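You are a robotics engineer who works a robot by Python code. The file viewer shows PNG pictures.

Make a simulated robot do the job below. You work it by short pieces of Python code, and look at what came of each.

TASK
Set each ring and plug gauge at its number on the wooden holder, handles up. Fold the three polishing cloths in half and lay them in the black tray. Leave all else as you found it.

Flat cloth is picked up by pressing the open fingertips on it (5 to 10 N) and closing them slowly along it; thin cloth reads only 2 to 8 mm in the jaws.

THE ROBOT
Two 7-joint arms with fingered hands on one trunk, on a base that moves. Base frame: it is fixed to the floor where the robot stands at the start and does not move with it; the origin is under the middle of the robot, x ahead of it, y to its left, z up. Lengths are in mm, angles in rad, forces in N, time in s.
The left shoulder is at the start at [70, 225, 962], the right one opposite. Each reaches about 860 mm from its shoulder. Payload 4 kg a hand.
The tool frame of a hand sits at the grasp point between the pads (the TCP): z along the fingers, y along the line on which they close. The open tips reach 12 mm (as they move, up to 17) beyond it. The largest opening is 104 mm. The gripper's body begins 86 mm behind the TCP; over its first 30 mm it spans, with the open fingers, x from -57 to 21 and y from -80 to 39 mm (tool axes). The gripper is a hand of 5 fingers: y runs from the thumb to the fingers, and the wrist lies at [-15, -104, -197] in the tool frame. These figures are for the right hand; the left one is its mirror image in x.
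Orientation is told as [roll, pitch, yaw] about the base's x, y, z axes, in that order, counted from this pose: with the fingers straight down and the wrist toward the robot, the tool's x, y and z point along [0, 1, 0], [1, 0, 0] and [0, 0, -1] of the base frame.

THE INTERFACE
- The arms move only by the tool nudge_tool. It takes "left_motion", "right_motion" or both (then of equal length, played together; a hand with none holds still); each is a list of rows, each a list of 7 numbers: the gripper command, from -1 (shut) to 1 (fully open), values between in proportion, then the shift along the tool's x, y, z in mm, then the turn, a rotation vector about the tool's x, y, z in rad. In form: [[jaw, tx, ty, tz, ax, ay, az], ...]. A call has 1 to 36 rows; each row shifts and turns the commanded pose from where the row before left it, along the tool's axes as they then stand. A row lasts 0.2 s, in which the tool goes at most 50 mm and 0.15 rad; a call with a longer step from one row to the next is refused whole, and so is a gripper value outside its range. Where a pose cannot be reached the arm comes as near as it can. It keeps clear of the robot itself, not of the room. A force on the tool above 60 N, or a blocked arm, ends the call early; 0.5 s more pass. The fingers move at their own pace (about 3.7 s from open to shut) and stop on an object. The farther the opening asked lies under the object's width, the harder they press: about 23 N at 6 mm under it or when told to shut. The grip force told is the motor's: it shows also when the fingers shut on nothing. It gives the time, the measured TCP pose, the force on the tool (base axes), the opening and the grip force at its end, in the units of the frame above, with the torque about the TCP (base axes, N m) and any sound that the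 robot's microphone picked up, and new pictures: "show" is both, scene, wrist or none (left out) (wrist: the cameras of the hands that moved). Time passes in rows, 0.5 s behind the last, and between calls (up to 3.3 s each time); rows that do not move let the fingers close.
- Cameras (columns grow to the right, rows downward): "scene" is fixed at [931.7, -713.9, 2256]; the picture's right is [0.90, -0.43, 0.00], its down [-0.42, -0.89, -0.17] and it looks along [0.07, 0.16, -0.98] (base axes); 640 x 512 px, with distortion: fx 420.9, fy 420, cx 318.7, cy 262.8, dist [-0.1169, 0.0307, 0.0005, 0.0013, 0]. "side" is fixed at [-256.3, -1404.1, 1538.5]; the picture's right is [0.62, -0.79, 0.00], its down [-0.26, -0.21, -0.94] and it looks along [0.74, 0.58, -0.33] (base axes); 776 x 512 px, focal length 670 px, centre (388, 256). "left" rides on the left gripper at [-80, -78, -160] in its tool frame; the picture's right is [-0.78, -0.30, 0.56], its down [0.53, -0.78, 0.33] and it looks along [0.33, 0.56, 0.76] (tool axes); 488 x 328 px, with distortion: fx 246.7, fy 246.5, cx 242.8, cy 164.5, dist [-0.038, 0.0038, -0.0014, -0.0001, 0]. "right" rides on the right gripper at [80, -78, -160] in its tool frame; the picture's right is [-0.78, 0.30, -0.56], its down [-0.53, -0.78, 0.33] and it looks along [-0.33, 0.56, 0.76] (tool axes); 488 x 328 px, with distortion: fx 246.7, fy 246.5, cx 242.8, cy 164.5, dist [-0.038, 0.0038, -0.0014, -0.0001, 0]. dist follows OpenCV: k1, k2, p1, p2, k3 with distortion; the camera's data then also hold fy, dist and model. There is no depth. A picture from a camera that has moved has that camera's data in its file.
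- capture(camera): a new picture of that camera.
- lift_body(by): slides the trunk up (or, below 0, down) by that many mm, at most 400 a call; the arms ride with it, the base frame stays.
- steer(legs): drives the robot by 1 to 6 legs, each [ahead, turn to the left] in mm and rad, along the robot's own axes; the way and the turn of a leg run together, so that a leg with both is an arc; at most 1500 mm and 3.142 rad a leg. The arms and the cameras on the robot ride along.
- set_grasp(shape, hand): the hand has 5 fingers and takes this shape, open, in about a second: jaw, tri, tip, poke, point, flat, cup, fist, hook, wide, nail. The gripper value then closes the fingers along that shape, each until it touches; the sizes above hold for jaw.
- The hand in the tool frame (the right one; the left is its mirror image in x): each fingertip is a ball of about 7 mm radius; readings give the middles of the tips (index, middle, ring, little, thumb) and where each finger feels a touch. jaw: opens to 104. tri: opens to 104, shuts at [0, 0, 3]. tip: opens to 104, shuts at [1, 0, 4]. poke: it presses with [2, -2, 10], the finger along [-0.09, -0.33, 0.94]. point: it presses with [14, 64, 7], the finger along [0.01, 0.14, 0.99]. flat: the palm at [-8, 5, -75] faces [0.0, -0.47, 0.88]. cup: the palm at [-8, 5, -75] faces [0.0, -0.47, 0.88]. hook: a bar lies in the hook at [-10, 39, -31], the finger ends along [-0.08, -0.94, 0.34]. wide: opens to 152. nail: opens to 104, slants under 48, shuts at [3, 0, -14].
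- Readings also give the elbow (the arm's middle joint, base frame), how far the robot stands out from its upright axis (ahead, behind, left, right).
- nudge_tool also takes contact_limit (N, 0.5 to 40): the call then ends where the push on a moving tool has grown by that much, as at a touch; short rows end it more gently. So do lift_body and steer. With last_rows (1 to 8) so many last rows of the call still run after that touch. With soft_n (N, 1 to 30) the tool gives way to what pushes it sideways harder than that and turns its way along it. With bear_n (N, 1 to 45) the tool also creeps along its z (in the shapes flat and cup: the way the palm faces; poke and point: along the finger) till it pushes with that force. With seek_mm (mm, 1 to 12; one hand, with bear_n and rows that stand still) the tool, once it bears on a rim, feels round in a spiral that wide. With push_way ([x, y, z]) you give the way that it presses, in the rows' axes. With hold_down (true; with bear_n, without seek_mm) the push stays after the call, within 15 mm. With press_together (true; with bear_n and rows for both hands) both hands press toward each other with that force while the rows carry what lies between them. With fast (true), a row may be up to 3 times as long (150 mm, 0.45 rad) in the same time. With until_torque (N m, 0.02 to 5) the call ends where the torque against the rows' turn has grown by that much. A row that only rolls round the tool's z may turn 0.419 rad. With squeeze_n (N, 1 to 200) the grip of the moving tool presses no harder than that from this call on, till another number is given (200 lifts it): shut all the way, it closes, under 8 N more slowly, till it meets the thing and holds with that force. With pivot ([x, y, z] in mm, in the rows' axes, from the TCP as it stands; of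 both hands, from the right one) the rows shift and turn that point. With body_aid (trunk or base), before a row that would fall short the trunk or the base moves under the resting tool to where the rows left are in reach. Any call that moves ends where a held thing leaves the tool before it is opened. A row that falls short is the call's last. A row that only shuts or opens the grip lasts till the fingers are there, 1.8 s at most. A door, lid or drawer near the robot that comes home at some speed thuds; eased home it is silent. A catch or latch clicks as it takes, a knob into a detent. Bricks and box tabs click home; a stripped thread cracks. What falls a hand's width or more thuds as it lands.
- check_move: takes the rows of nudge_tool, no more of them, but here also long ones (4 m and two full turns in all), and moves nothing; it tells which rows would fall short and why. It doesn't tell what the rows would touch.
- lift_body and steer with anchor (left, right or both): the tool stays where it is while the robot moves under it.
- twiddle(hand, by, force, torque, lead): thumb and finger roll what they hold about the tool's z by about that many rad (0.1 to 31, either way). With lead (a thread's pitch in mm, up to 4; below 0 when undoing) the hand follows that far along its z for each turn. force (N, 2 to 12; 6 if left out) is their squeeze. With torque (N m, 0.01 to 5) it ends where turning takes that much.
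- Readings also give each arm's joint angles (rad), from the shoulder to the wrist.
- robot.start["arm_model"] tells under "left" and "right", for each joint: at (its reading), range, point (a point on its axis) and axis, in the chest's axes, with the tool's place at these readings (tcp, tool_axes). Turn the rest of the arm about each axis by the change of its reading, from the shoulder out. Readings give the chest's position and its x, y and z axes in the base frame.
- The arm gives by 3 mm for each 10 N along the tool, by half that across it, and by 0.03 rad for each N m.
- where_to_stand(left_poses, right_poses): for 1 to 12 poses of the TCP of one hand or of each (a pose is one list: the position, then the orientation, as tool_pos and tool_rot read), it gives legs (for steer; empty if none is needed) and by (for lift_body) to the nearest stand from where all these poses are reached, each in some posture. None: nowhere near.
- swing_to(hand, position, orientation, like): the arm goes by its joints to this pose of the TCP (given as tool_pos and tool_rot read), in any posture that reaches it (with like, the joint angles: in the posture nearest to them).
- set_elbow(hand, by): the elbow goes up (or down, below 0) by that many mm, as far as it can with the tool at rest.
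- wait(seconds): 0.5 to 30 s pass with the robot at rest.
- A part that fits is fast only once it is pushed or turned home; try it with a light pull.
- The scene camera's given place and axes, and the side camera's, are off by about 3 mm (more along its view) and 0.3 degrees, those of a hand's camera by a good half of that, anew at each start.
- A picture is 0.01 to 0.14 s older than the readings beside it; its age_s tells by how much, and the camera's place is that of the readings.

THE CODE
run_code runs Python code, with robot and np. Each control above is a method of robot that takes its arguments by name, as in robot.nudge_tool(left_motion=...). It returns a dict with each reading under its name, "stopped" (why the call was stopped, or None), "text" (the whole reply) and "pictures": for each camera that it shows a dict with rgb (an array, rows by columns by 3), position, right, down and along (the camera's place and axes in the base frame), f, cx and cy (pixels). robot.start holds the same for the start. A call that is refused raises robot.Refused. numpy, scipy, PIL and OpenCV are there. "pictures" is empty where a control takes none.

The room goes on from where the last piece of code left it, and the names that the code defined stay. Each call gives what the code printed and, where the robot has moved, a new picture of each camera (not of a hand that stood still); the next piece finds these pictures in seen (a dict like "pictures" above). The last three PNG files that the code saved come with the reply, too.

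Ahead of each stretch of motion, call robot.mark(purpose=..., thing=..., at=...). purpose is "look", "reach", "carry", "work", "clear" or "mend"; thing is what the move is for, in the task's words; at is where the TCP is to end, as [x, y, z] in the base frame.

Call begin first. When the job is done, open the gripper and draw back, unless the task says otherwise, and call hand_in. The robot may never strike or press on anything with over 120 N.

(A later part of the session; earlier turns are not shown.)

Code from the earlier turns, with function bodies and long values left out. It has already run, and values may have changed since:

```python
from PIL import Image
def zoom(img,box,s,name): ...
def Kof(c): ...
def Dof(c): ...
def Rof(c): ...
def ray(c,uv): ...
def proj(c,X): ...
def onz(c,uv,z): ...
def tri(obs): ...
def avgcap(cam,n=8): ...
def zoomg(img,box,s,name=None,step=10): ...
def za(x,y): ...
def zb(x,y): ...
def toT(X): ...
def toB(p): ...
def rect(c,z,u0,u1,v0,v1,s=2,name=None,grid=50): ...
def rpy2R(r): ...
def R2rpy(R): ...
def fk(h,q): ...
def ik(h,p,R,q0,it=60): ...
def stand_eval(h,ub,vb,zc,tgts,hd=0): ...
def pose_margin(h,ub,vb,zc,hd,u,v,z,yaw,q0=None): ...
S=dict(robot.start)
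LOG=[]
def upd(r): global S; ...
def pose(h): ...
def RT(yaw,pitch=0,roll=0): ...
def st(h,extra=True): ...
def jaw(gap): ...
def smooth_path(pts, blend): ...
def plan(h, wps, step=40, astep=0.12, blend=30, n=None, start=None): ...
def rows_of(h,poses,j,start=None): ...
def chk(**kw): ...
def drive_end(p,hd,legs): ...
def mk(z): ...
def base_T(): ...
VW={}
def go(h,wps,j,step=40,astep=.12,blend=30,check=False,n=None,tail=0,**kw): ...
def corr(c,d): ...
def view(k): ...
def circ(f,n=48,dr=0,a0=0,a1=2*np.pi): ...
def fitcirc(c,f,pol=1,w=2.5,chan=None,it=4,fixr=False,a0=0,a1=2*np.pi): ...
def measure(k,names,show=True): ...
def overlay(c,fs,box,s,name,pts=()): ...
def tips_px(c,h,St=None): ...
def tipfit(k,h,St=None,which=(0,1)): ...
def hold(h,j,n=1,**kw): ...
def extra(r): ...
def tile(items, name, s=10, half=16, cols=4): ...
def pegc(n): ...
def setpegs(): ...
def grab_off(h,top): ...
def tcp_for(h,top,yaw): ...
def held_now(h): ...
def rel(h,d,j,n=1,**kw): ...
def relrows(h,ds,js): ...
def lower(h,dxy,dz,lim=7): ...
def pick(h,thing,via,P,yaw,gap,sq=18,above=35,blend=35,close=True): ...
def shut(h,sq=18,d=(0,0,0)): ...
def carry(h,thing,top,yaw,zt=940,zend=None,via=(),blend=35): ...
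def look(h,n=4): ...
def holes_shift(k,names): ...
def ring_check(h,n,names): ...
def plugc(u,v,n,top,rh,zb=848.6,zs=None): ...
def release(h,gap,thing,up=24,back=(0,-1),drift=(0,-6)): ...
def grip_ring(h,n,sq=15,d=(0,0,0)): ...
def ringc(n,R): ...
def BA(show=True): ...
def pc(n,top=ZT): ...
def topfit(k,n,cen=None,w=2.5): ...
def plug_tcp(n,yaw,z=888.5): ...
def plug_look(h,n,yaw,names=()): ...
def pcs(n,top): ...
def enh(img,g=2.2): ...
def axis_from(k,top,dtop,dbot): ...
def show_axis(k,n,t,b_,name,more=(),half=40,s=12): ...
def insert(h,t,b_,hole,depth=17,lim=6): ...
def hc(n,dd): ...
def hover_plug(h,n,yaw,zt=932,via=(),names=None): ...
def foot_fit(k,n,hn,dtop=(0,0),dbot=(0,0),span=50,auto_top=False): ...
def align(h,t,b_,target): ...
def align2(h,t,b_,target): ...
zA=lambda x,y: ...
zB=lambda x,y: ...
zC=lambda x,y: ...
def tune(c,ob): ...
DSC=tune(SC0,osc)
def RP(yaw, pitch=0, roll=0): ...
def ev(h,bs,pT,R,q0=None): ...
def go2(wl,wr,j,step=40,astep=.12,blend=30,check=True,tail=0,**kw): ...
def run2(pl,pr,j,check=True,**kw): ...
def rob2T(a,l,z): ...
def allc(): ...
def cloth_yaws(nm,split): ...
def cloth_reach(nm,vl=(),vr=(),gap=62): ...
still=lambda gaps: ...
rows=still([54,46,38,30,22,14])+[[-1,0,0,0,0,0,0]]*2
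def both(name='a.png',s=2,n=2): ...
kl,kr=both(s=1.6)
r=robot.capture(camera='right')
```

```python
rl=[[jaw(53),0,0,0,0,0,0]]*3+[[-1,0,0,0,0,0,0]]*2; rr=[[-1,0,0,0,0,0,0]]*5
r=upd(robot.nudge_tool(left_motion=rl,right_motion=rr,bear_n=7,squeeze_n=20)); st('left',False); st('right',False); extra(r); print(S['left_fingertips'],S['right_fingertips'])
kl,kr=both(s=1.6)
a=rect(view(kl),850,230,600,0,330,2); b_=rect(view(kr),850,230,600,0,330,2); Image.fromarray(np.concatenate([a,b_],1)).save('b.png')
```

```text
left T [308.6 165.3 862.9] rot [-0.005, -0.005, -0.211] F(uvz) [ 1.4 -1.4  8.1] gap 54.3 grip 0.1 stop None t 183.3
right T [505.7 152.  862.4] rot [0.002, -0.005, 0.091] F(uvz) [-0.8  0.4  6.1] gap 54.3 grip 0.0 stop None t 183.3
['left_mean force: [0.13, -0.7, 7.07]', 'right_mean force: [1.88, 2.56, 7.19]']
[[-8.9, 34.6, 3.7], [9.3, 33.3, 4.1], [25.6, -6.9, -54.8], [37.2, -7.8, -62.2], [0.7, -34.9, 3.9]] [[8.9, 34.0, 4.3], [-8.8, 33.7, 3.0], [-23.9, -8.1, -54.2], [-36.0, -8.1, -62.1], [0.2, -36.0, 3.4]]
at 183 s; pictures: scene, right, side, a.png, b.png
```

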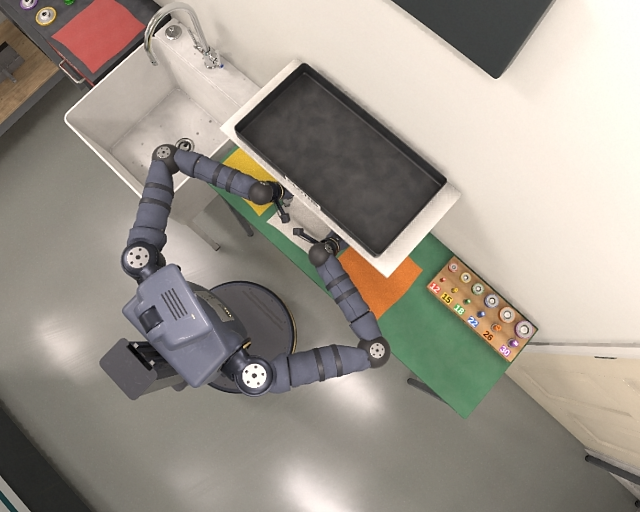

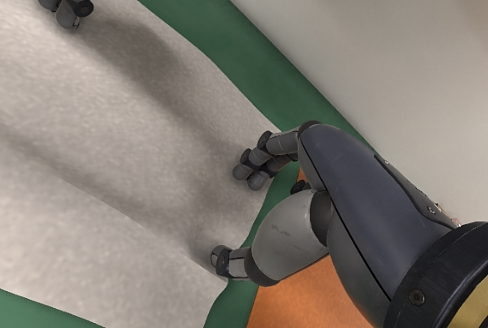

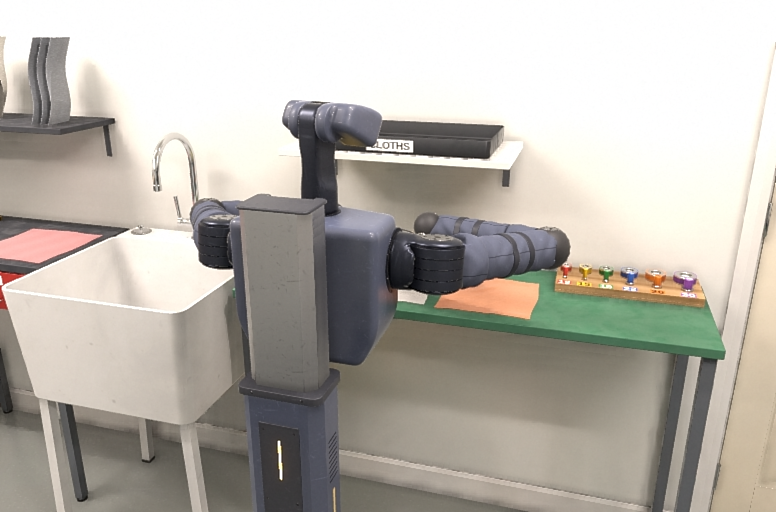

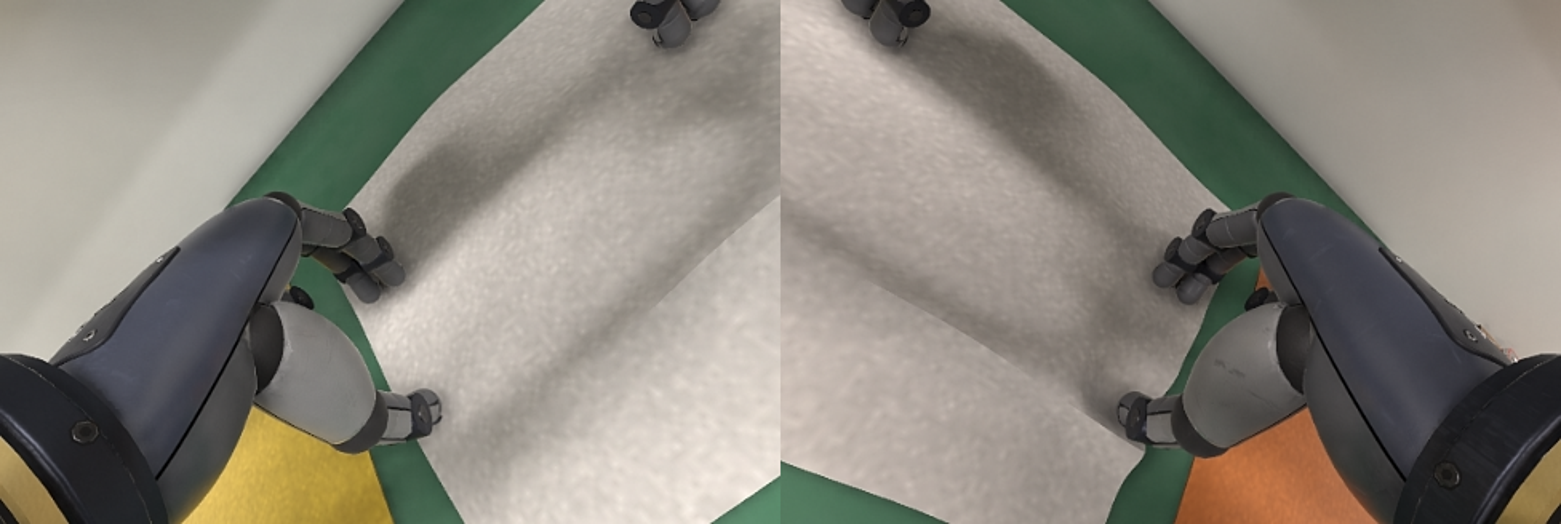

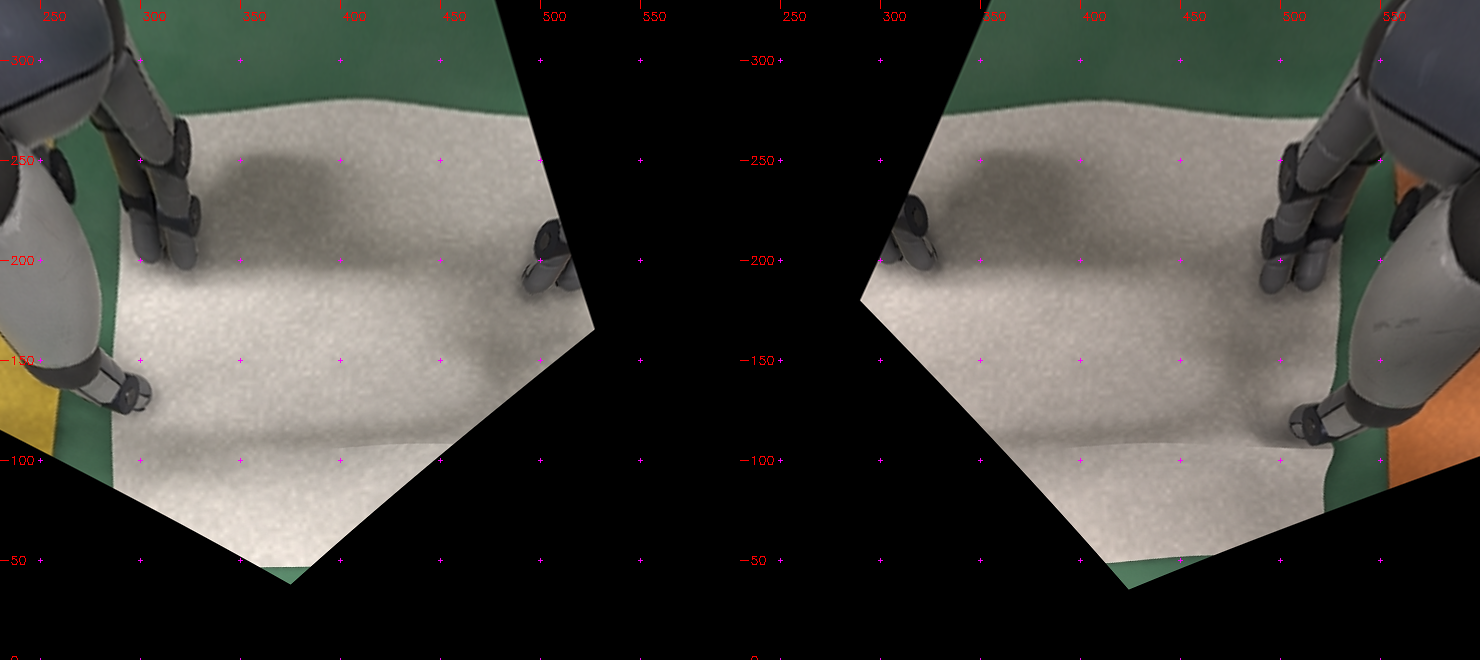

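```python
for l in LOG[-4:]:
    print(l.get('text','')); print('-----')
print(rl,rr)
```

```text
time: 170.1
left_tool_pos: [1065.8, -258.2, 862.7]
left_tool_rot: [-0.003, -0.005, 0.162]
left_ft_force: [-1.6, -1.0, 6.7]
left_mean force: [-1.51, -0.52, 6.01]
left_wrist_torque: [0.07, -0.27, -0.01]
left_finger_gap: 61.6
left_grip_force: 0.1
left_shape: tri
left_fingertips: [[-9.6, 36.8, 3.8], [9.1, 38.6, 4.5], [25.6, -6.9, -54.8], [36.2, -8.1, -62.8], [-0.1, -39.6, 2.1]]
left_joint angles: [1.442, 0.716, -1.548, 1.953, 0.876, -1.236, 1.141]
left_elbow: [745.0, -35.0, 1068.0]
right_tool_pos: [1127.4, -447.7, 862.3]
right_tool_rot: [0.0, -0.005, 0.464]
right_ft_force: [1.0, 0.6, 5.5]
right_mean force: [1.62, 0.5, 7.38]
right_wrist_torque: [-0.08, -0.01, -0.04]
right_finger_gap: 62.8
right_grip_force: 0.0
right_shape: tri
right_fingertips: [[9.2, 38.2, 5.0], [-9.0, 38.1, 4.2], [-25.5, -6.6, -55.9], [-37.0, -7.9, -62.3], [0.3, -39.5, 3.1]]
right_joint angles: [1.445, 0.674, -1.559, 1.988, 0.833, -1.342, 1.299]
right_elbow: [1055.0, -818.0, 1067.0]
left joints allow a turn about the tool's z of: [3.665, -2.443]
right joints allow a turn about the tool's z of: [1.92, -3.84]
trunk travel left (down, up): [-596.0, 344.0]
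robot x, y, heading: [591.0, -551.4, 0.364]
stands out: [620.0, 270.0, 490.0, 480.0]
chest position: [589.2, -552.3, 1100.7]
chest axes: [[0.9333, 0.3591, 0.0011], [-0.3591, 0.9333, 0.0002], [-0.0009, -0.0006, 1.0]]
-----
time: 171.3
left_tool_pos: [1067.7, -258.0, 862.5]
left_tool_rot: [-0.005, -0.005, 0.164]
left_ft_force: [0.1, 0.7, 3.1]
left_wrist_torque: [-0.11, -0.17, 0.01]
left_finger_gap: 52.8
left_grip_force: 0.0
left_shape: tri
left_fingertips: [[-9.7, 38.0, 4.4], [7.6, 32.9, 4.0], [25.6, -6.9, -54.8], [36.2, -8.1, -62.8], [0.1, -31.3, 2.7]]
left_joint angles: [1.442, 0.714, -1.546, 1.95, 0.876, -1.236, 1.141]
left_elbow: [746.0, -36.0, 1067.0]
right_tool_pos: [1126.6, -446.8, 861.5]
right_tool_rot: [0.0, -0.003, 0.464]
right_ft_force: [-0.4, -0.5, -1.4]
right_wrist_torque: [0.27, -0.2, -0.01]
right_finger_gap: 26.5
right_grip_force: 13.9
right_shape: tri
right_fingertips: [[8.5, 15.4, 1.9], [-8.6, 15.6, 1.0], [-24.7, -7.2, -60.9], [-35.8, -6.6, -67.2], [0.7, -6.5, -1.5]]
right_joint angles: [1.445, 0.672, -1.559, 1.99, 0.833, -1.346, 1.3]
right_elbow: [1055.0, -817.0, 1067.0]
left joints allow a turn about the tool's z of: [3.665, -2.443]
right joints allow a turn about the tool's z of: [1.92, -3.84]
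trunk travel left (down, up): [-596.0, 344.0]
robot x, y, heading: [591.0, -551.3, 0.364]
stands out: [620.0, 270.0, 490.0, 480.0]
chest position: [590.1, -552.0, 1100.6]
chest axes: [[0.9333, 0.3591, 0.0001], [-0.3591, 0.9333, 0.0002], [0.0, -0.0003, 1.0]]
stopped in row 1 (left hand): the held thing left the tool; the commanded pose is now the measured one
-----
taken
-----
time: 183.3
left_tool_pos: [1066.5, -258.3, 862.9]
left_tool_rot: [-0.005, -0.005, 0.164]
left_ft_force: [-0.8, -1.8, 8.1]
left_mean force: [0.13, -0.7, 7.07]
left_wrist_torque: [0.13, -0.05, 0.08]
left_finger_gap: 54.3
left_grip_force: 0.1
left_shape: tri
left_fingertips: [[-8.9, 34.6, 3.7], [9.3, 33.3, 4.1], [25.6, -6.9, -54.8], [37.2, -7.8, -62.2], [0.7, -34.9, 3.9]]
left_joint angles: [1.436, 0.714, -1.541, 1.948, 0.876, -1.237, 1.138]
left_elbow: [745.0, -36.0, 1066.0]
right_tool_pos: [1126.3, -446.5, 862.4]
right_tool_rot: [0.002, -0.005, 0.466]
right_ft_force: [0.1, 0.9, 6.1]
right_mean force: [1.88, 2.56, 7.19]
right_wrist_torque: [0.03, 0.03, 0.02]
right_finger_gap: 54.3
right_grip_force: 0.0
right_shape: tri
right_fingertips: [[8.9, 34.0, 4.3], [-8.8, 33.7, 3.0], [-23.9, -8.1, -54.2], [-36.0, -8.1, -62.1], [0.2, -36.0, 3.4]]
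right_joint angles: [1.438, 0.672, -1.552, 1.986, 0.831, -1.346, 1.293]
right_elbow: [1055.0, -817.0, 1066.1]
left joints allow a turn about the tool's z of: [3.665, -2.443]
right joints allow a turn about the tool's z of: [1.92, -3.84]
trunk travel left (down, up): [-596.0, 344.0]
robot x, y, heading: [591.0, -551.4, 0.364]
stands out: [620.0, 270.0, 490.0, 480.0]
chest position: [588.8, -552.3, 1100.8]
chest axes: [[0.9333, 0.359, 0.0015], [-0.359, 0.9333, 0.0], [-0.0014, -0.0006, 1.0]]
-----
[[0.019230769230769162, 0, 0, 0, 0, 0, 0], [0.019230769230769162, 0, 0, 0, 0, 0, 0], [0.019230769230769162, 0, 0, 0, 0, 0, 0], [-1, 0, 0, 0, 0, 0, 0], [-1, 0, 0, 0, 0, 0, 0]] [[-1, 0, 0, 0, 0, 0, 0], [-1, 0, 0, 0, 0, 0, 0], [-1, 0, 0, 0, 0, 0, 0], [-1, 0, 0, 0, 0, 0, 0], [-1, 0, 0, 0, 0, 0, 0]]
at 183 s; pictures: none, as the robot has not moved
```

```python
robot.mark(purpose='mend',thing='white polishing cloth',at=toB([308.5,157.5,862]).tolist())
rl=relrows('left',[[0,0,6],[0,-7.8,0],[0,0,-3]],[jaw(54),jaw(58),jaw(58)]); rr=relrows('right',[[0,0,6],[1,3,0],[0,0,-3]],[jaw(54),jaw(58),jaw(58)])
r=upd(robot.nudge_tool(left_motion=rl,right_motion=rr,squeeze_n=200)); st('left',False); st('right',False); extra(r)
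robot.mark(purpose='work',thing='white polishing cloth',at=toB([308.5,157.5,862]).tolist())
rows=still([58]*5)+[[-1,0,0,0,0,0,0]]*2
r=upd(robot.nudge_tool(left_motion=rows,right_motion=rows,bear_n=8,squeeze_n=200)); st('left',False); st('right',False); extra(r); print(S['left_fingertips'],S['right_fingertips'])
kl,kr=both(s=1.6)
def rect2(z,u0,u1,v0,v1,s,name='b.png'):
    a=rect(view(kl),z,u0,u1,v0,v1,s); b_=rect(view(kr),z,u0,u1,v0,v1,s); Image.fromarray(np.concatenate([a,b_],1)).save(name)
rect2(850,230,600,0,330,2)
```

```text
left T [308.  158.  862.9] rot [-0.003, -0.005, -0.211] F(uvz) [0.3 2.  2.7] gap 57.9 grip 0.0 stop None t 184.4
right T [507.  155.6 862.5] rot [0.0, -0.005, 0.089] F(uvz) [-0.3  2.3  2.7] gap 56.3 grip 0.0 stop None t 184.4
[]
left T [308.7 158.  861.1] rot [-0.007, -0.01, -0.211] F(uvz) [1.6 0.  8.3] gap 6.0 grip 22.8 stop None t 188.5
right T [508.3 155.8 861.1] rot [0.002, -0.012, 0.087] F(uvz) [4.2 1.2 9.8] gap 3.9 grip 23.2 stop None t 188.5
['left_mean force: [2.35, 0.66, 7.16]', 'right_mean force: [1.44, 0.18, 7.38]']
[[-8.9, -0.9, 3.3], [9.2, 4.7, -1.7], [24.2, -7.7, -61.4], [36.1, -8.1, -68.3], [-0.4, -10.7, -0.3]] [[8.8, -0.5, 3.6], [-9.0, 5.1, 0.2], [-25.3, -6.0, -65.0], [-37.1, -5.6, -69.0], [-1.4, -9.2, 1.8]]
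at 189 s; pictures: scene, right, left, side, a.png, b.png
```

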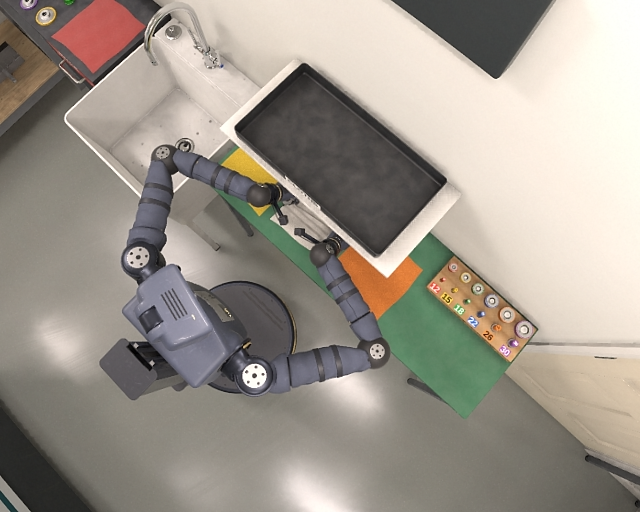

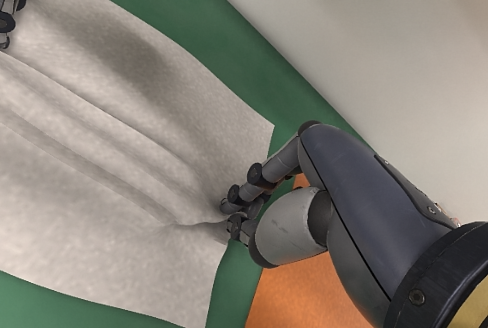

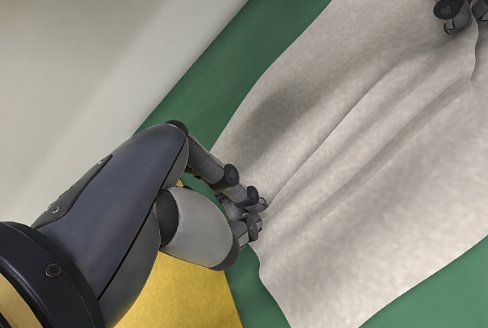

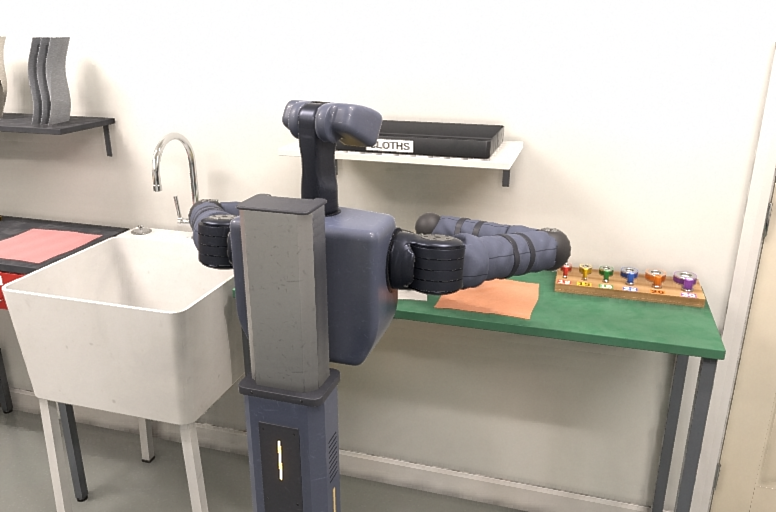

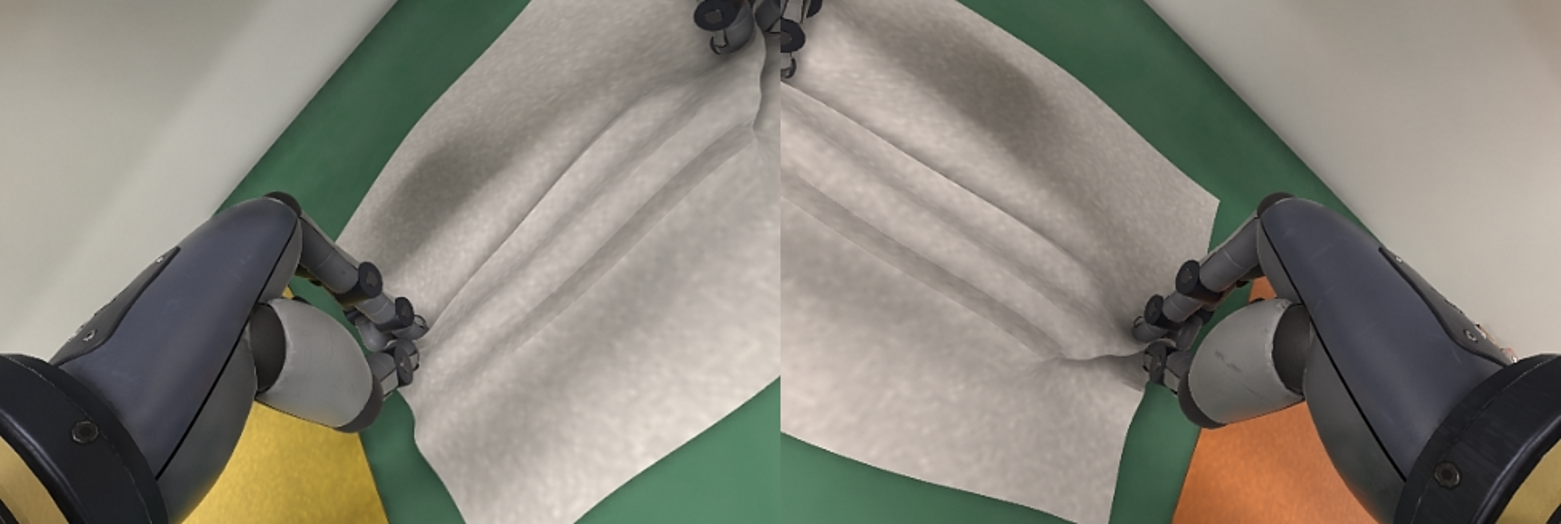

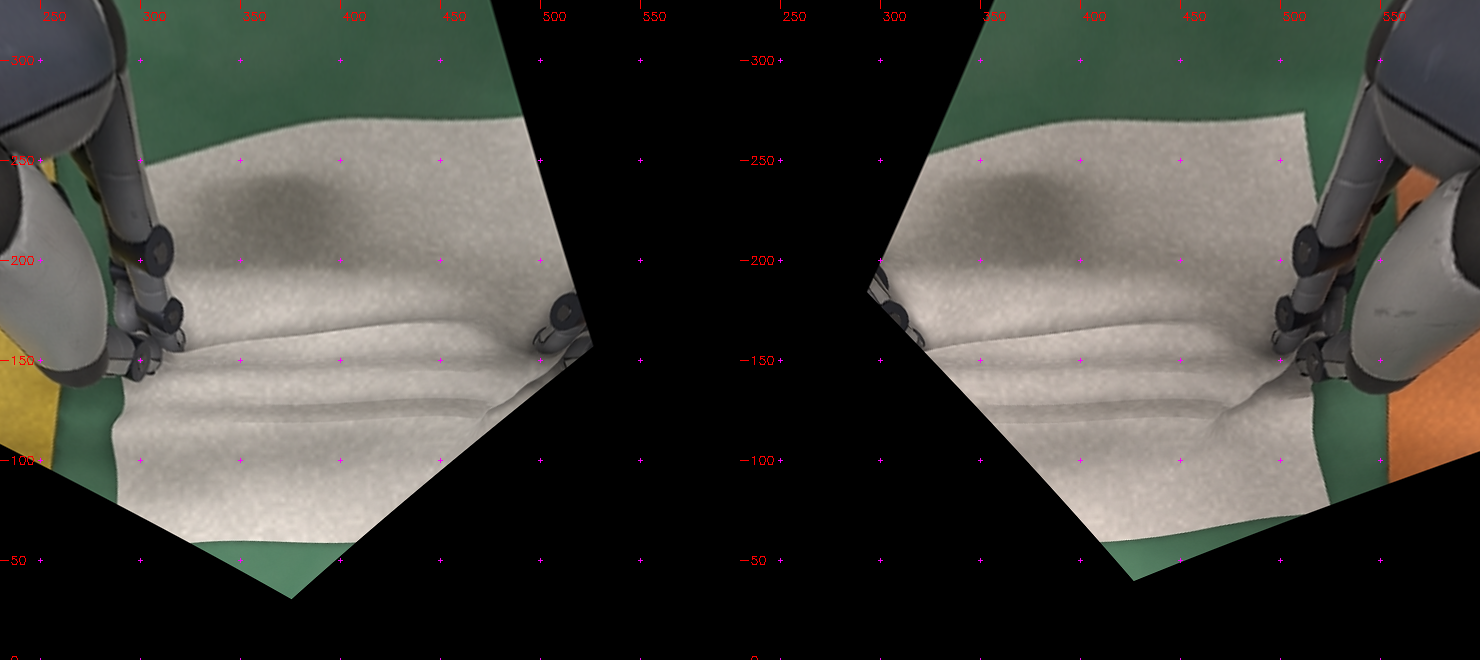

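```python
kl=look('left',6); kr=look('right',6)
a=zoomg(enh(VW[kl]['rgb']),(200,150,320,290),6,None,20); b_=zoomg(enh(VW[kr]['rgb']),(165,150,285,290),6,None,20)
Image.fromarray(np.concatenate([np.array(a),np.array(b_)],1)).save('a.png')
SCn=avgcap('scene',3); rect(corr(SCn,DSC),850,230,600,0,200,3,'b.png')
```

```text
at 189 s; pictures: a.png, b.png
```

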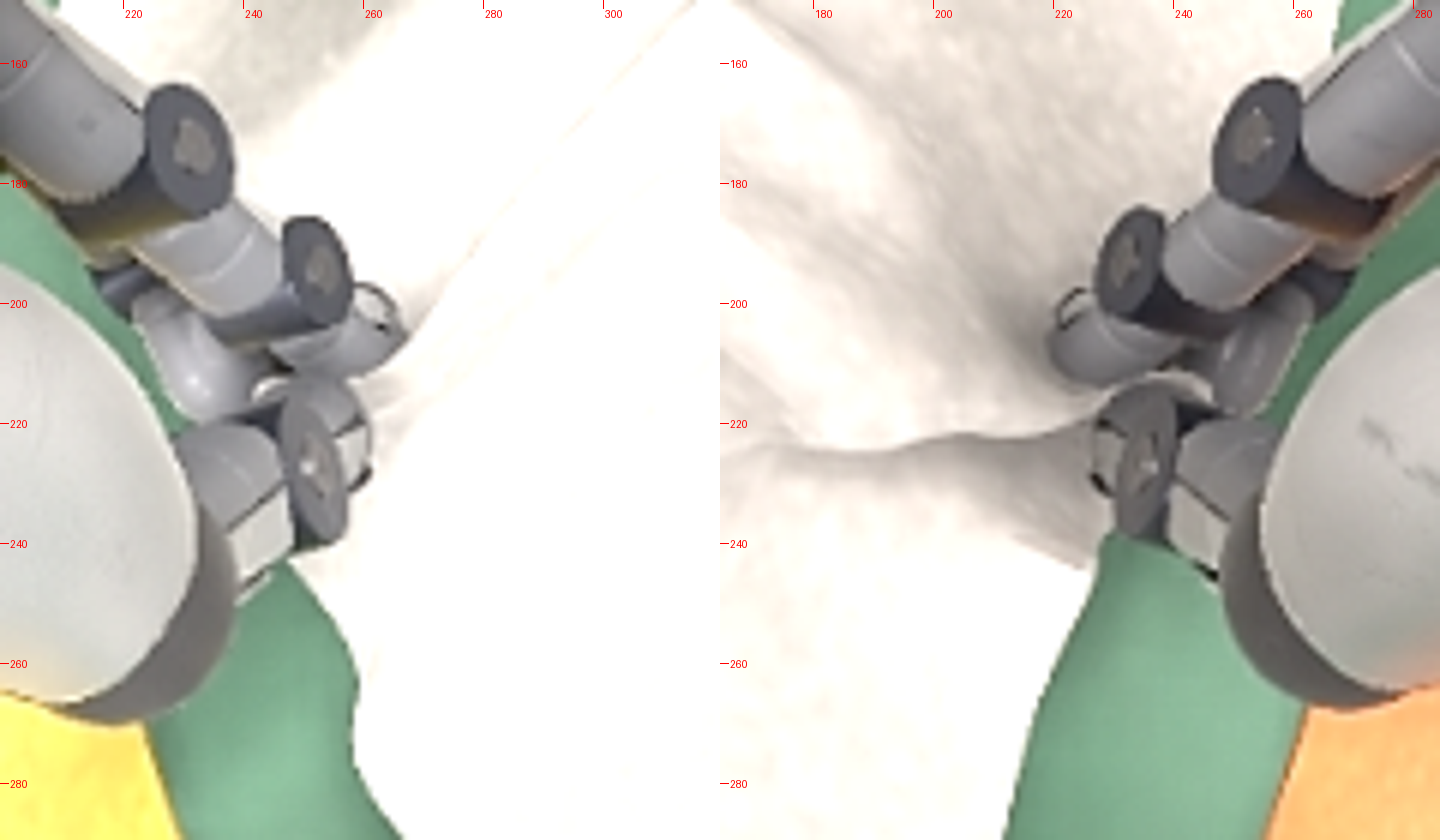

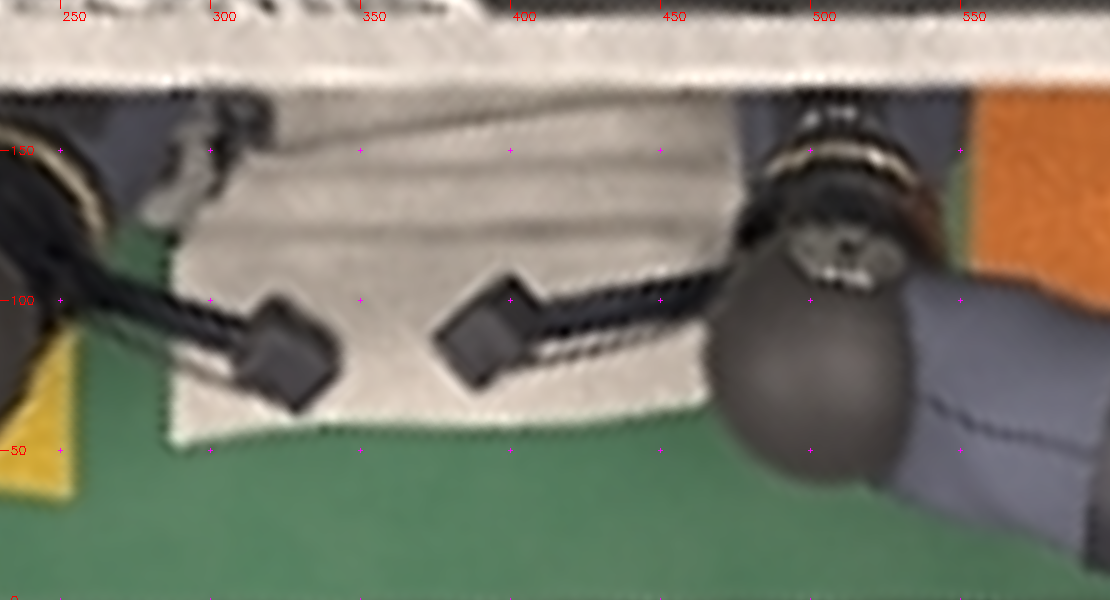

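```python
robot.mark(purpose='mend',thing='white polishing cloth',at=toB([507,168,862]).tolist())
rows=relrows('right',[[0,0,0],[0,0,4],[0,0,4]],[jaw(58)]*3)
r=upd(robot.nudge_tool(right_motion=rows)); st('right',False); st('left',False); extra(r)
kl,kr=both(s=1.6); rect2(850,230,600,0,330,2)
```

```text
right T [507.3 155.2 862.8] rot [0.003, -0.002, 0.086] F(uvz) [-0.5  0.2 -1. ] gap 58.8 grip 0.0 stop None t 191.1
left T [309.5 157.4 861.4] rot [-0.007, -0.009, -0.213] F(uvz) [ 1.1 -1.8  8.7] gap 2.2 grip 23.6 stop None t 191.1
[]
at 191 s; pictures: scene, right, side, a.png, b.png
```

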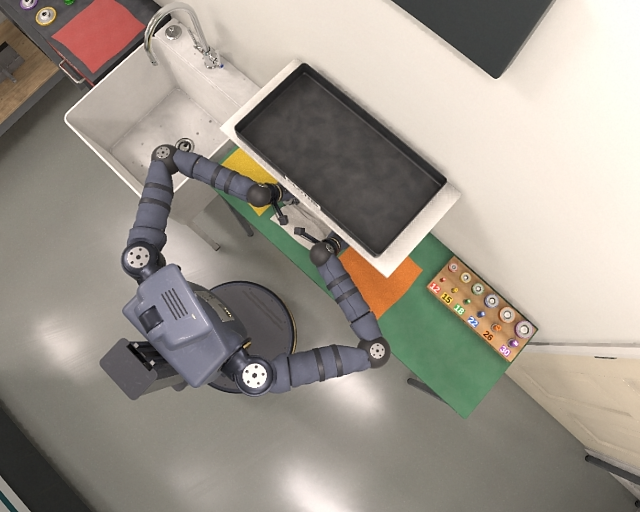

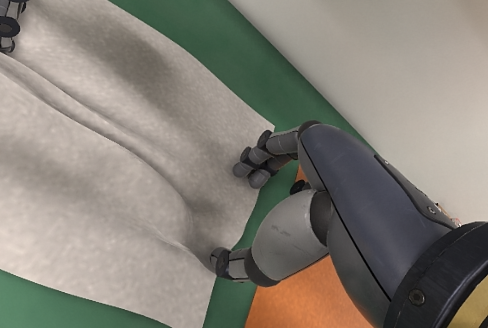

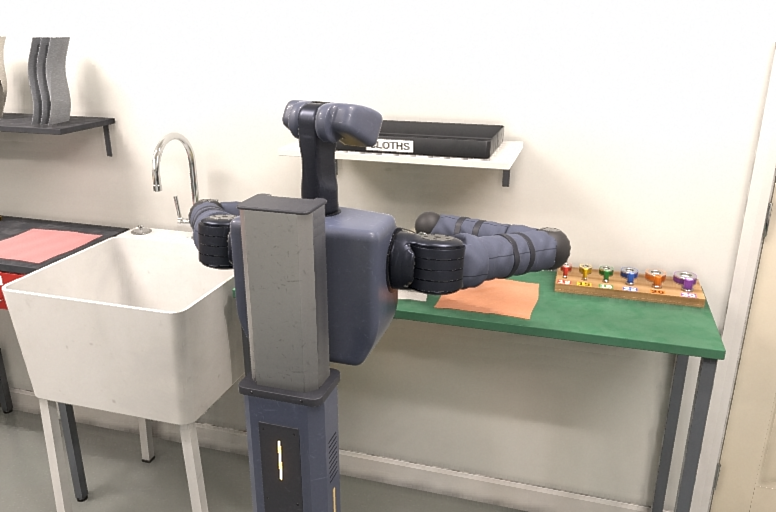

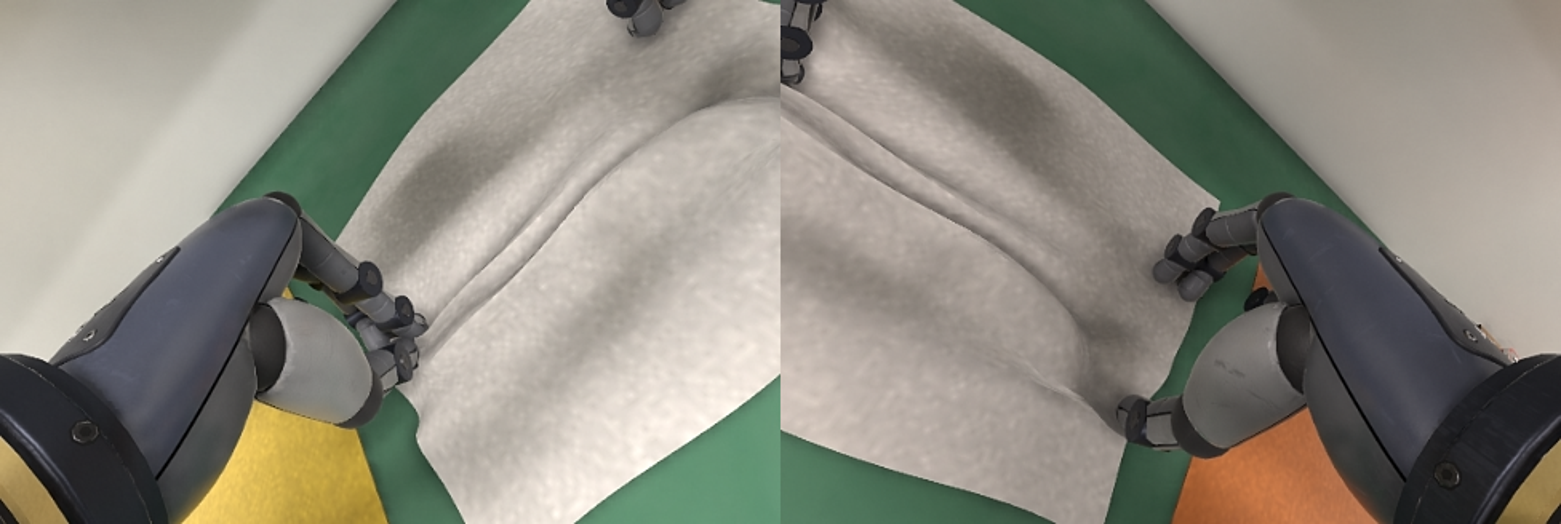

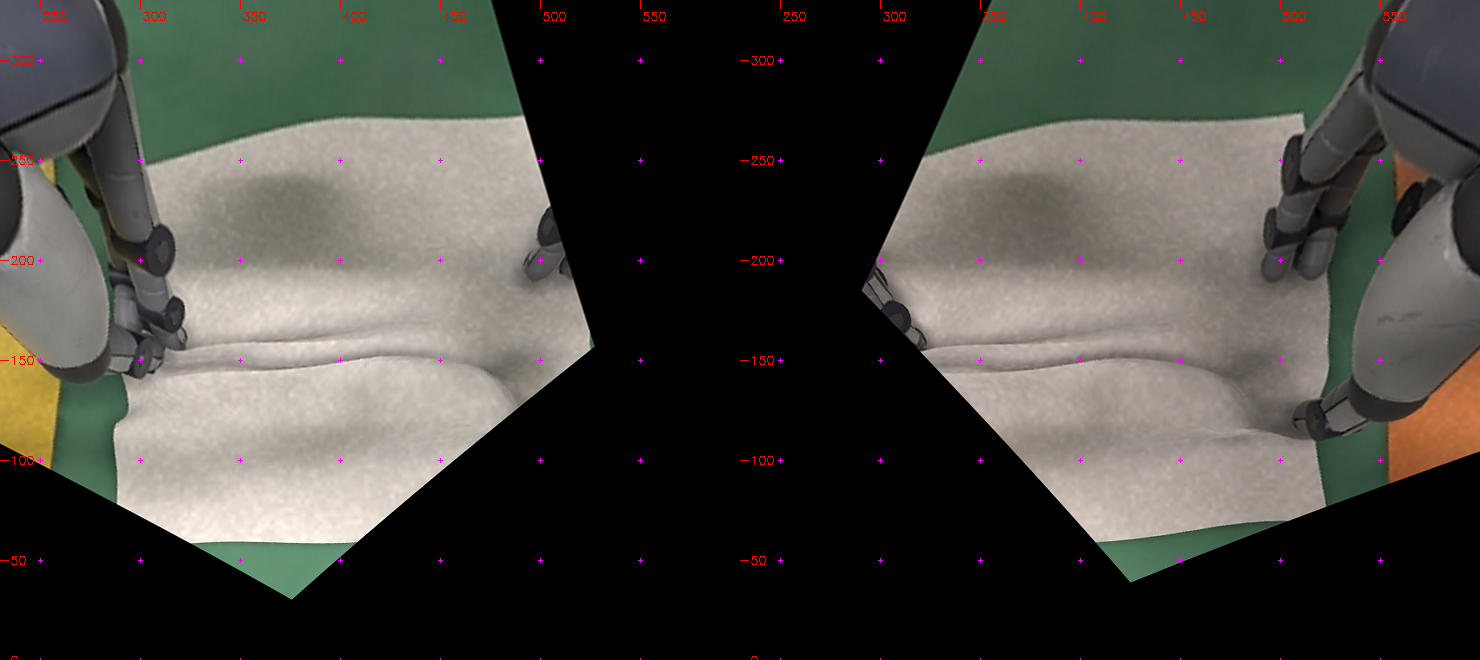

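```python
rows=relrows('right',[[0,0,6],[-3.5,11,0],[0,0,-4.5]],[jaw(58)]*3)
r=upd(robot.nudge_tool(right_motion=rows)); st('right',False)
robot.mark(purpose='work',thing='white polishing cloth',at=toB([504,166,862]).tolist())
rows=still([58]*5)+[[-1,0,0,0,0,0,0]]*2
r=upd(robot.nudge_tool(right_motion=rows,bear_n=8)); st('left',False); st('right',False); extra(r); print(S['left_fingertips'],S['right_fingertips'])
kl,kr=both(s=1.6); rect2(850,230,600,0,330,2)
```

```text
right T [503.5 166.2 864.7] rot [0.005, -0.002, 0.086] F(uvz) [-2.2  1.2 -1.7] gap 58.9 grip 0.0 stop None t 192.1
left T [309.4 157.1 861.5] rot [-0.007, -0.009, -0.213] F(uvz) [ 1.3 -2.   7.1] gap 2.1 grip 22.8 stop None t 195.6
right T [503.7 166.7 861.4] rot [0.002, -0.005, 0.093] F(uvz) [-0.8  0.6  5.9] gap 16.6 grip 22.6 stop None t 195.6
['left_mean force: [-0.97, -1.44, 7.76]', 'right_mean force: [1.76, 1.33, 6.8]']
[[-9.3, 0.3, 2.3], [10.6, 3.0, -0.6], [25.0, -3.5, -66.4], [37.2, -5.0, -71.0], [-0.1, -9.0, 0.7]] [[7.1, 4.5, 1.1], [-9.0, 10.0, -0.9], [-24.8, -7.2, -61.7], [-36.0, -7.3, -66.9], [-0.2, -8.1, -1.0]]
at 196 s; pictures: scene, right, side, a.png, b.png
```

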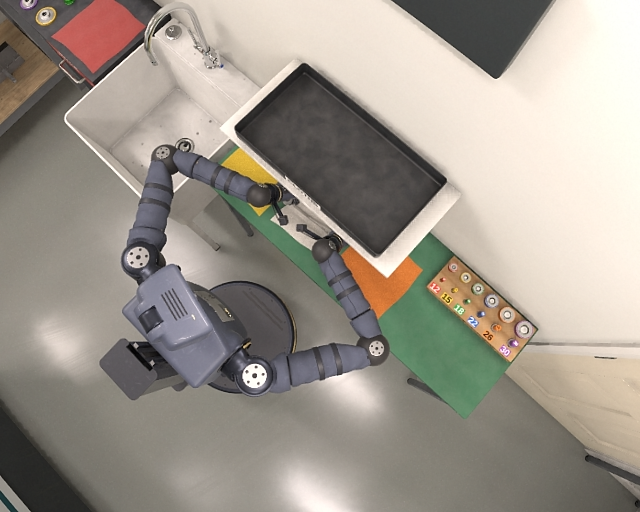

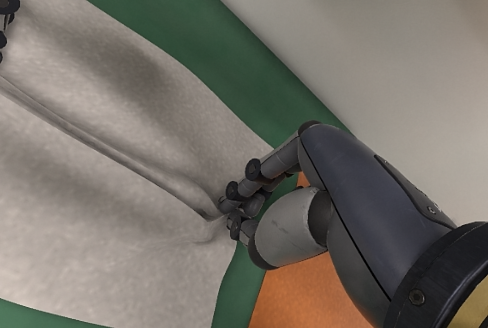

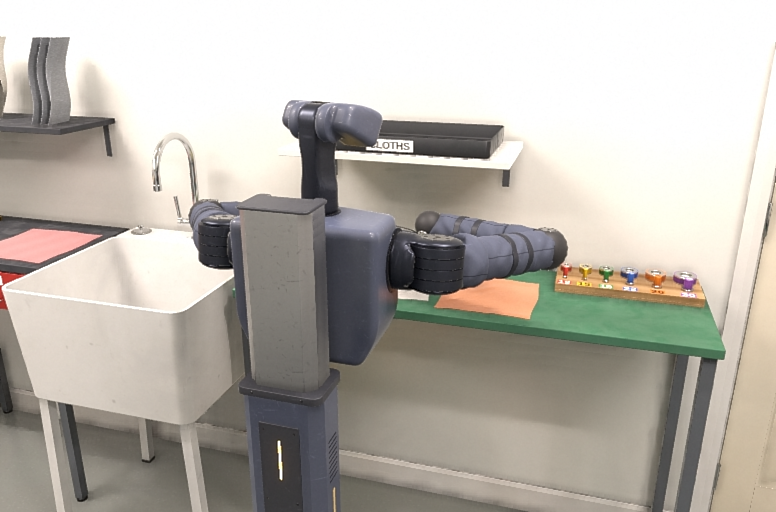

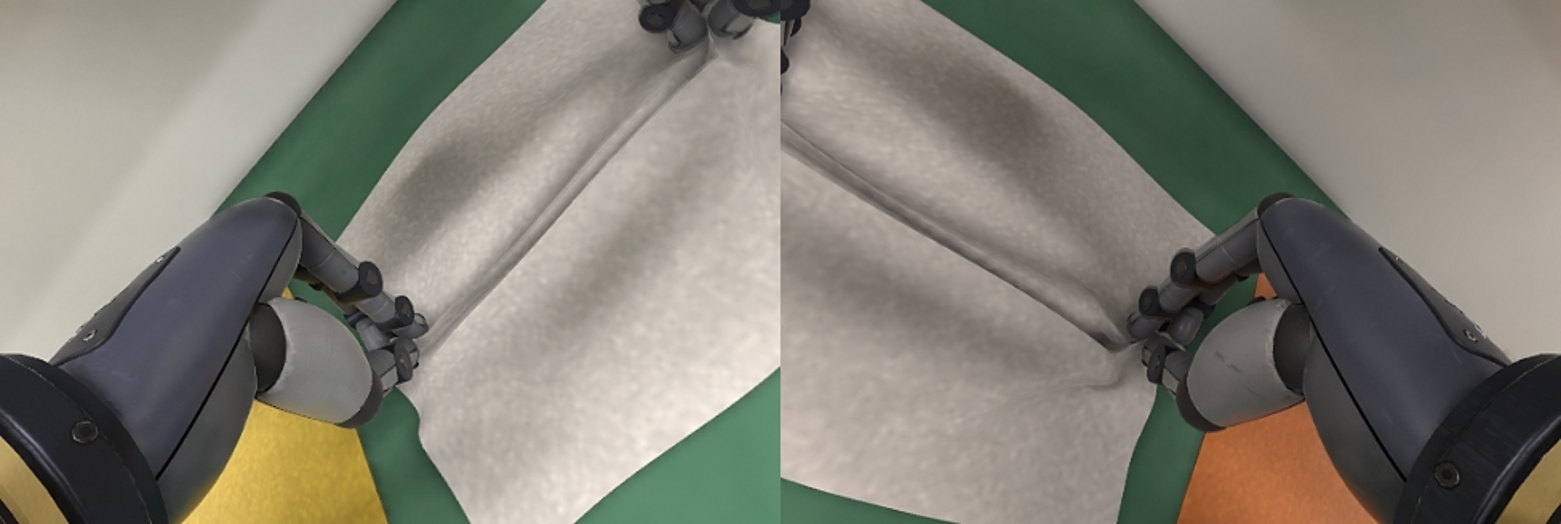

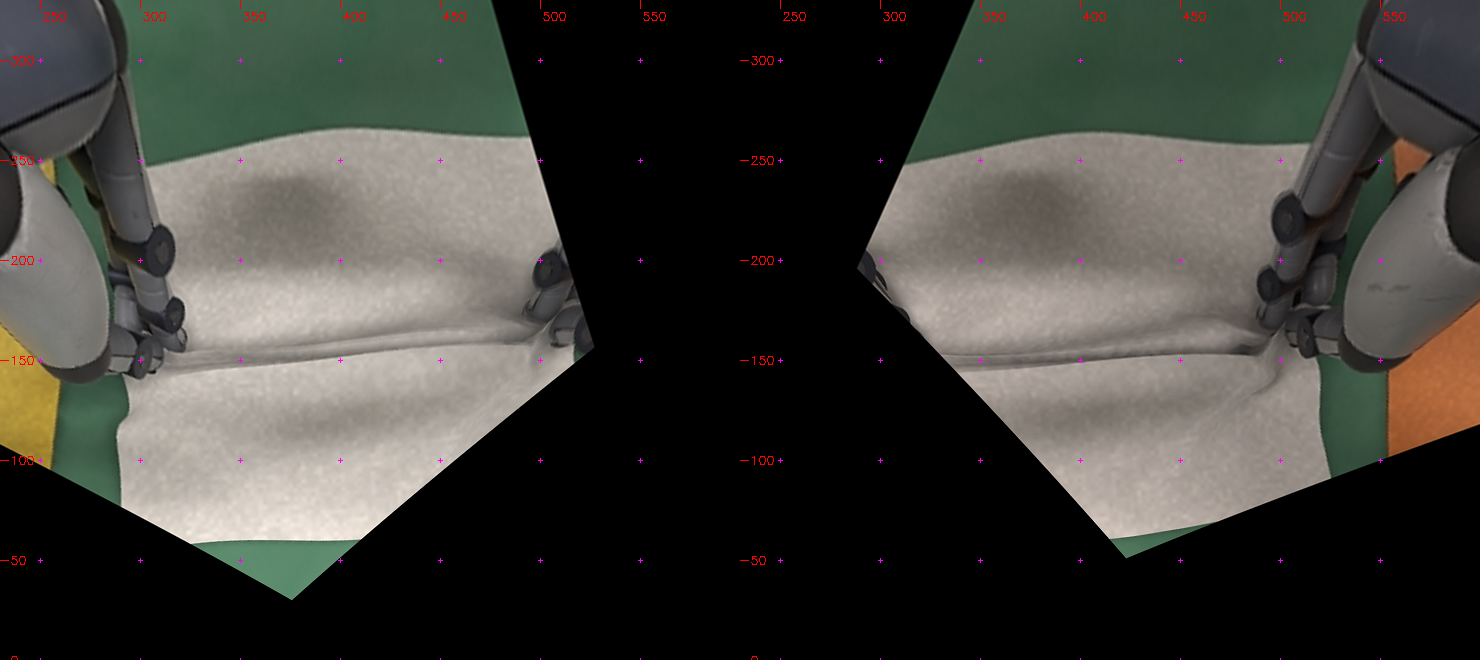

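```python
robot.mark(purpose='work',thing='white polishing cloth',at=toB([309,140,975]).tolist())
dz=[0,8,10,12,15,18,18,10]
rl=relrows('left',[[0,0,z] for z in dz],[-1]*8); rr=relrows('right',[[0,0,z] for z in dz],[-1]*8)
r=upd(robot.nudge_tool(left_motion=rl,right_motion=rr)); st('left'); st('right'); extra(r); print(S['left_fingertips'],S['right_fingertips'])
kl,kr=both(s=1.6)
```

```text
left T [308.5 158.4 947.1] rot [-0.005, -0.004, -0.211] F(uvz) [ 0.6 -0.4 -0.4] gap 0.7 grip 23.0 stop None t 198.6
   q [1.578, 0.717, -1.443, 1.979, 1.061, -1.368, 1.087] elbow [ -17.  -51. 1106.] chest [ 407. -385. 1101.]
right T [503.8 166.4 947.1] rot [0.0, 0.002, 0.093] F(uvz) [-0.8 -0.  -1.7] gap 0.0 grip 22.7 stop None t 198.6
   q [1.573, 0.644, -1.436, 1.93, 1.025, -1.45, 1.189] elbow [ 817.  -43. 1105.] chest [ 407. -385. 1101.]
[]
[[-8.7, 0.1, 3.7], [9.4, 2.6, 0.4], [25.0, -3.5, -66.4], [37.2, -5.0, -71.0], [0.3, -7.5, 0.3]] [[8.8, 0.6, 3.8], [-9.2, 5.8, 0.7], [-24.7, -3.5, -66.1], [-36.7, -4.8, -71.3], [-2.1, -5.2, -0.1]]
at 199 s; pictures: scene, right, left, side, a.png
```

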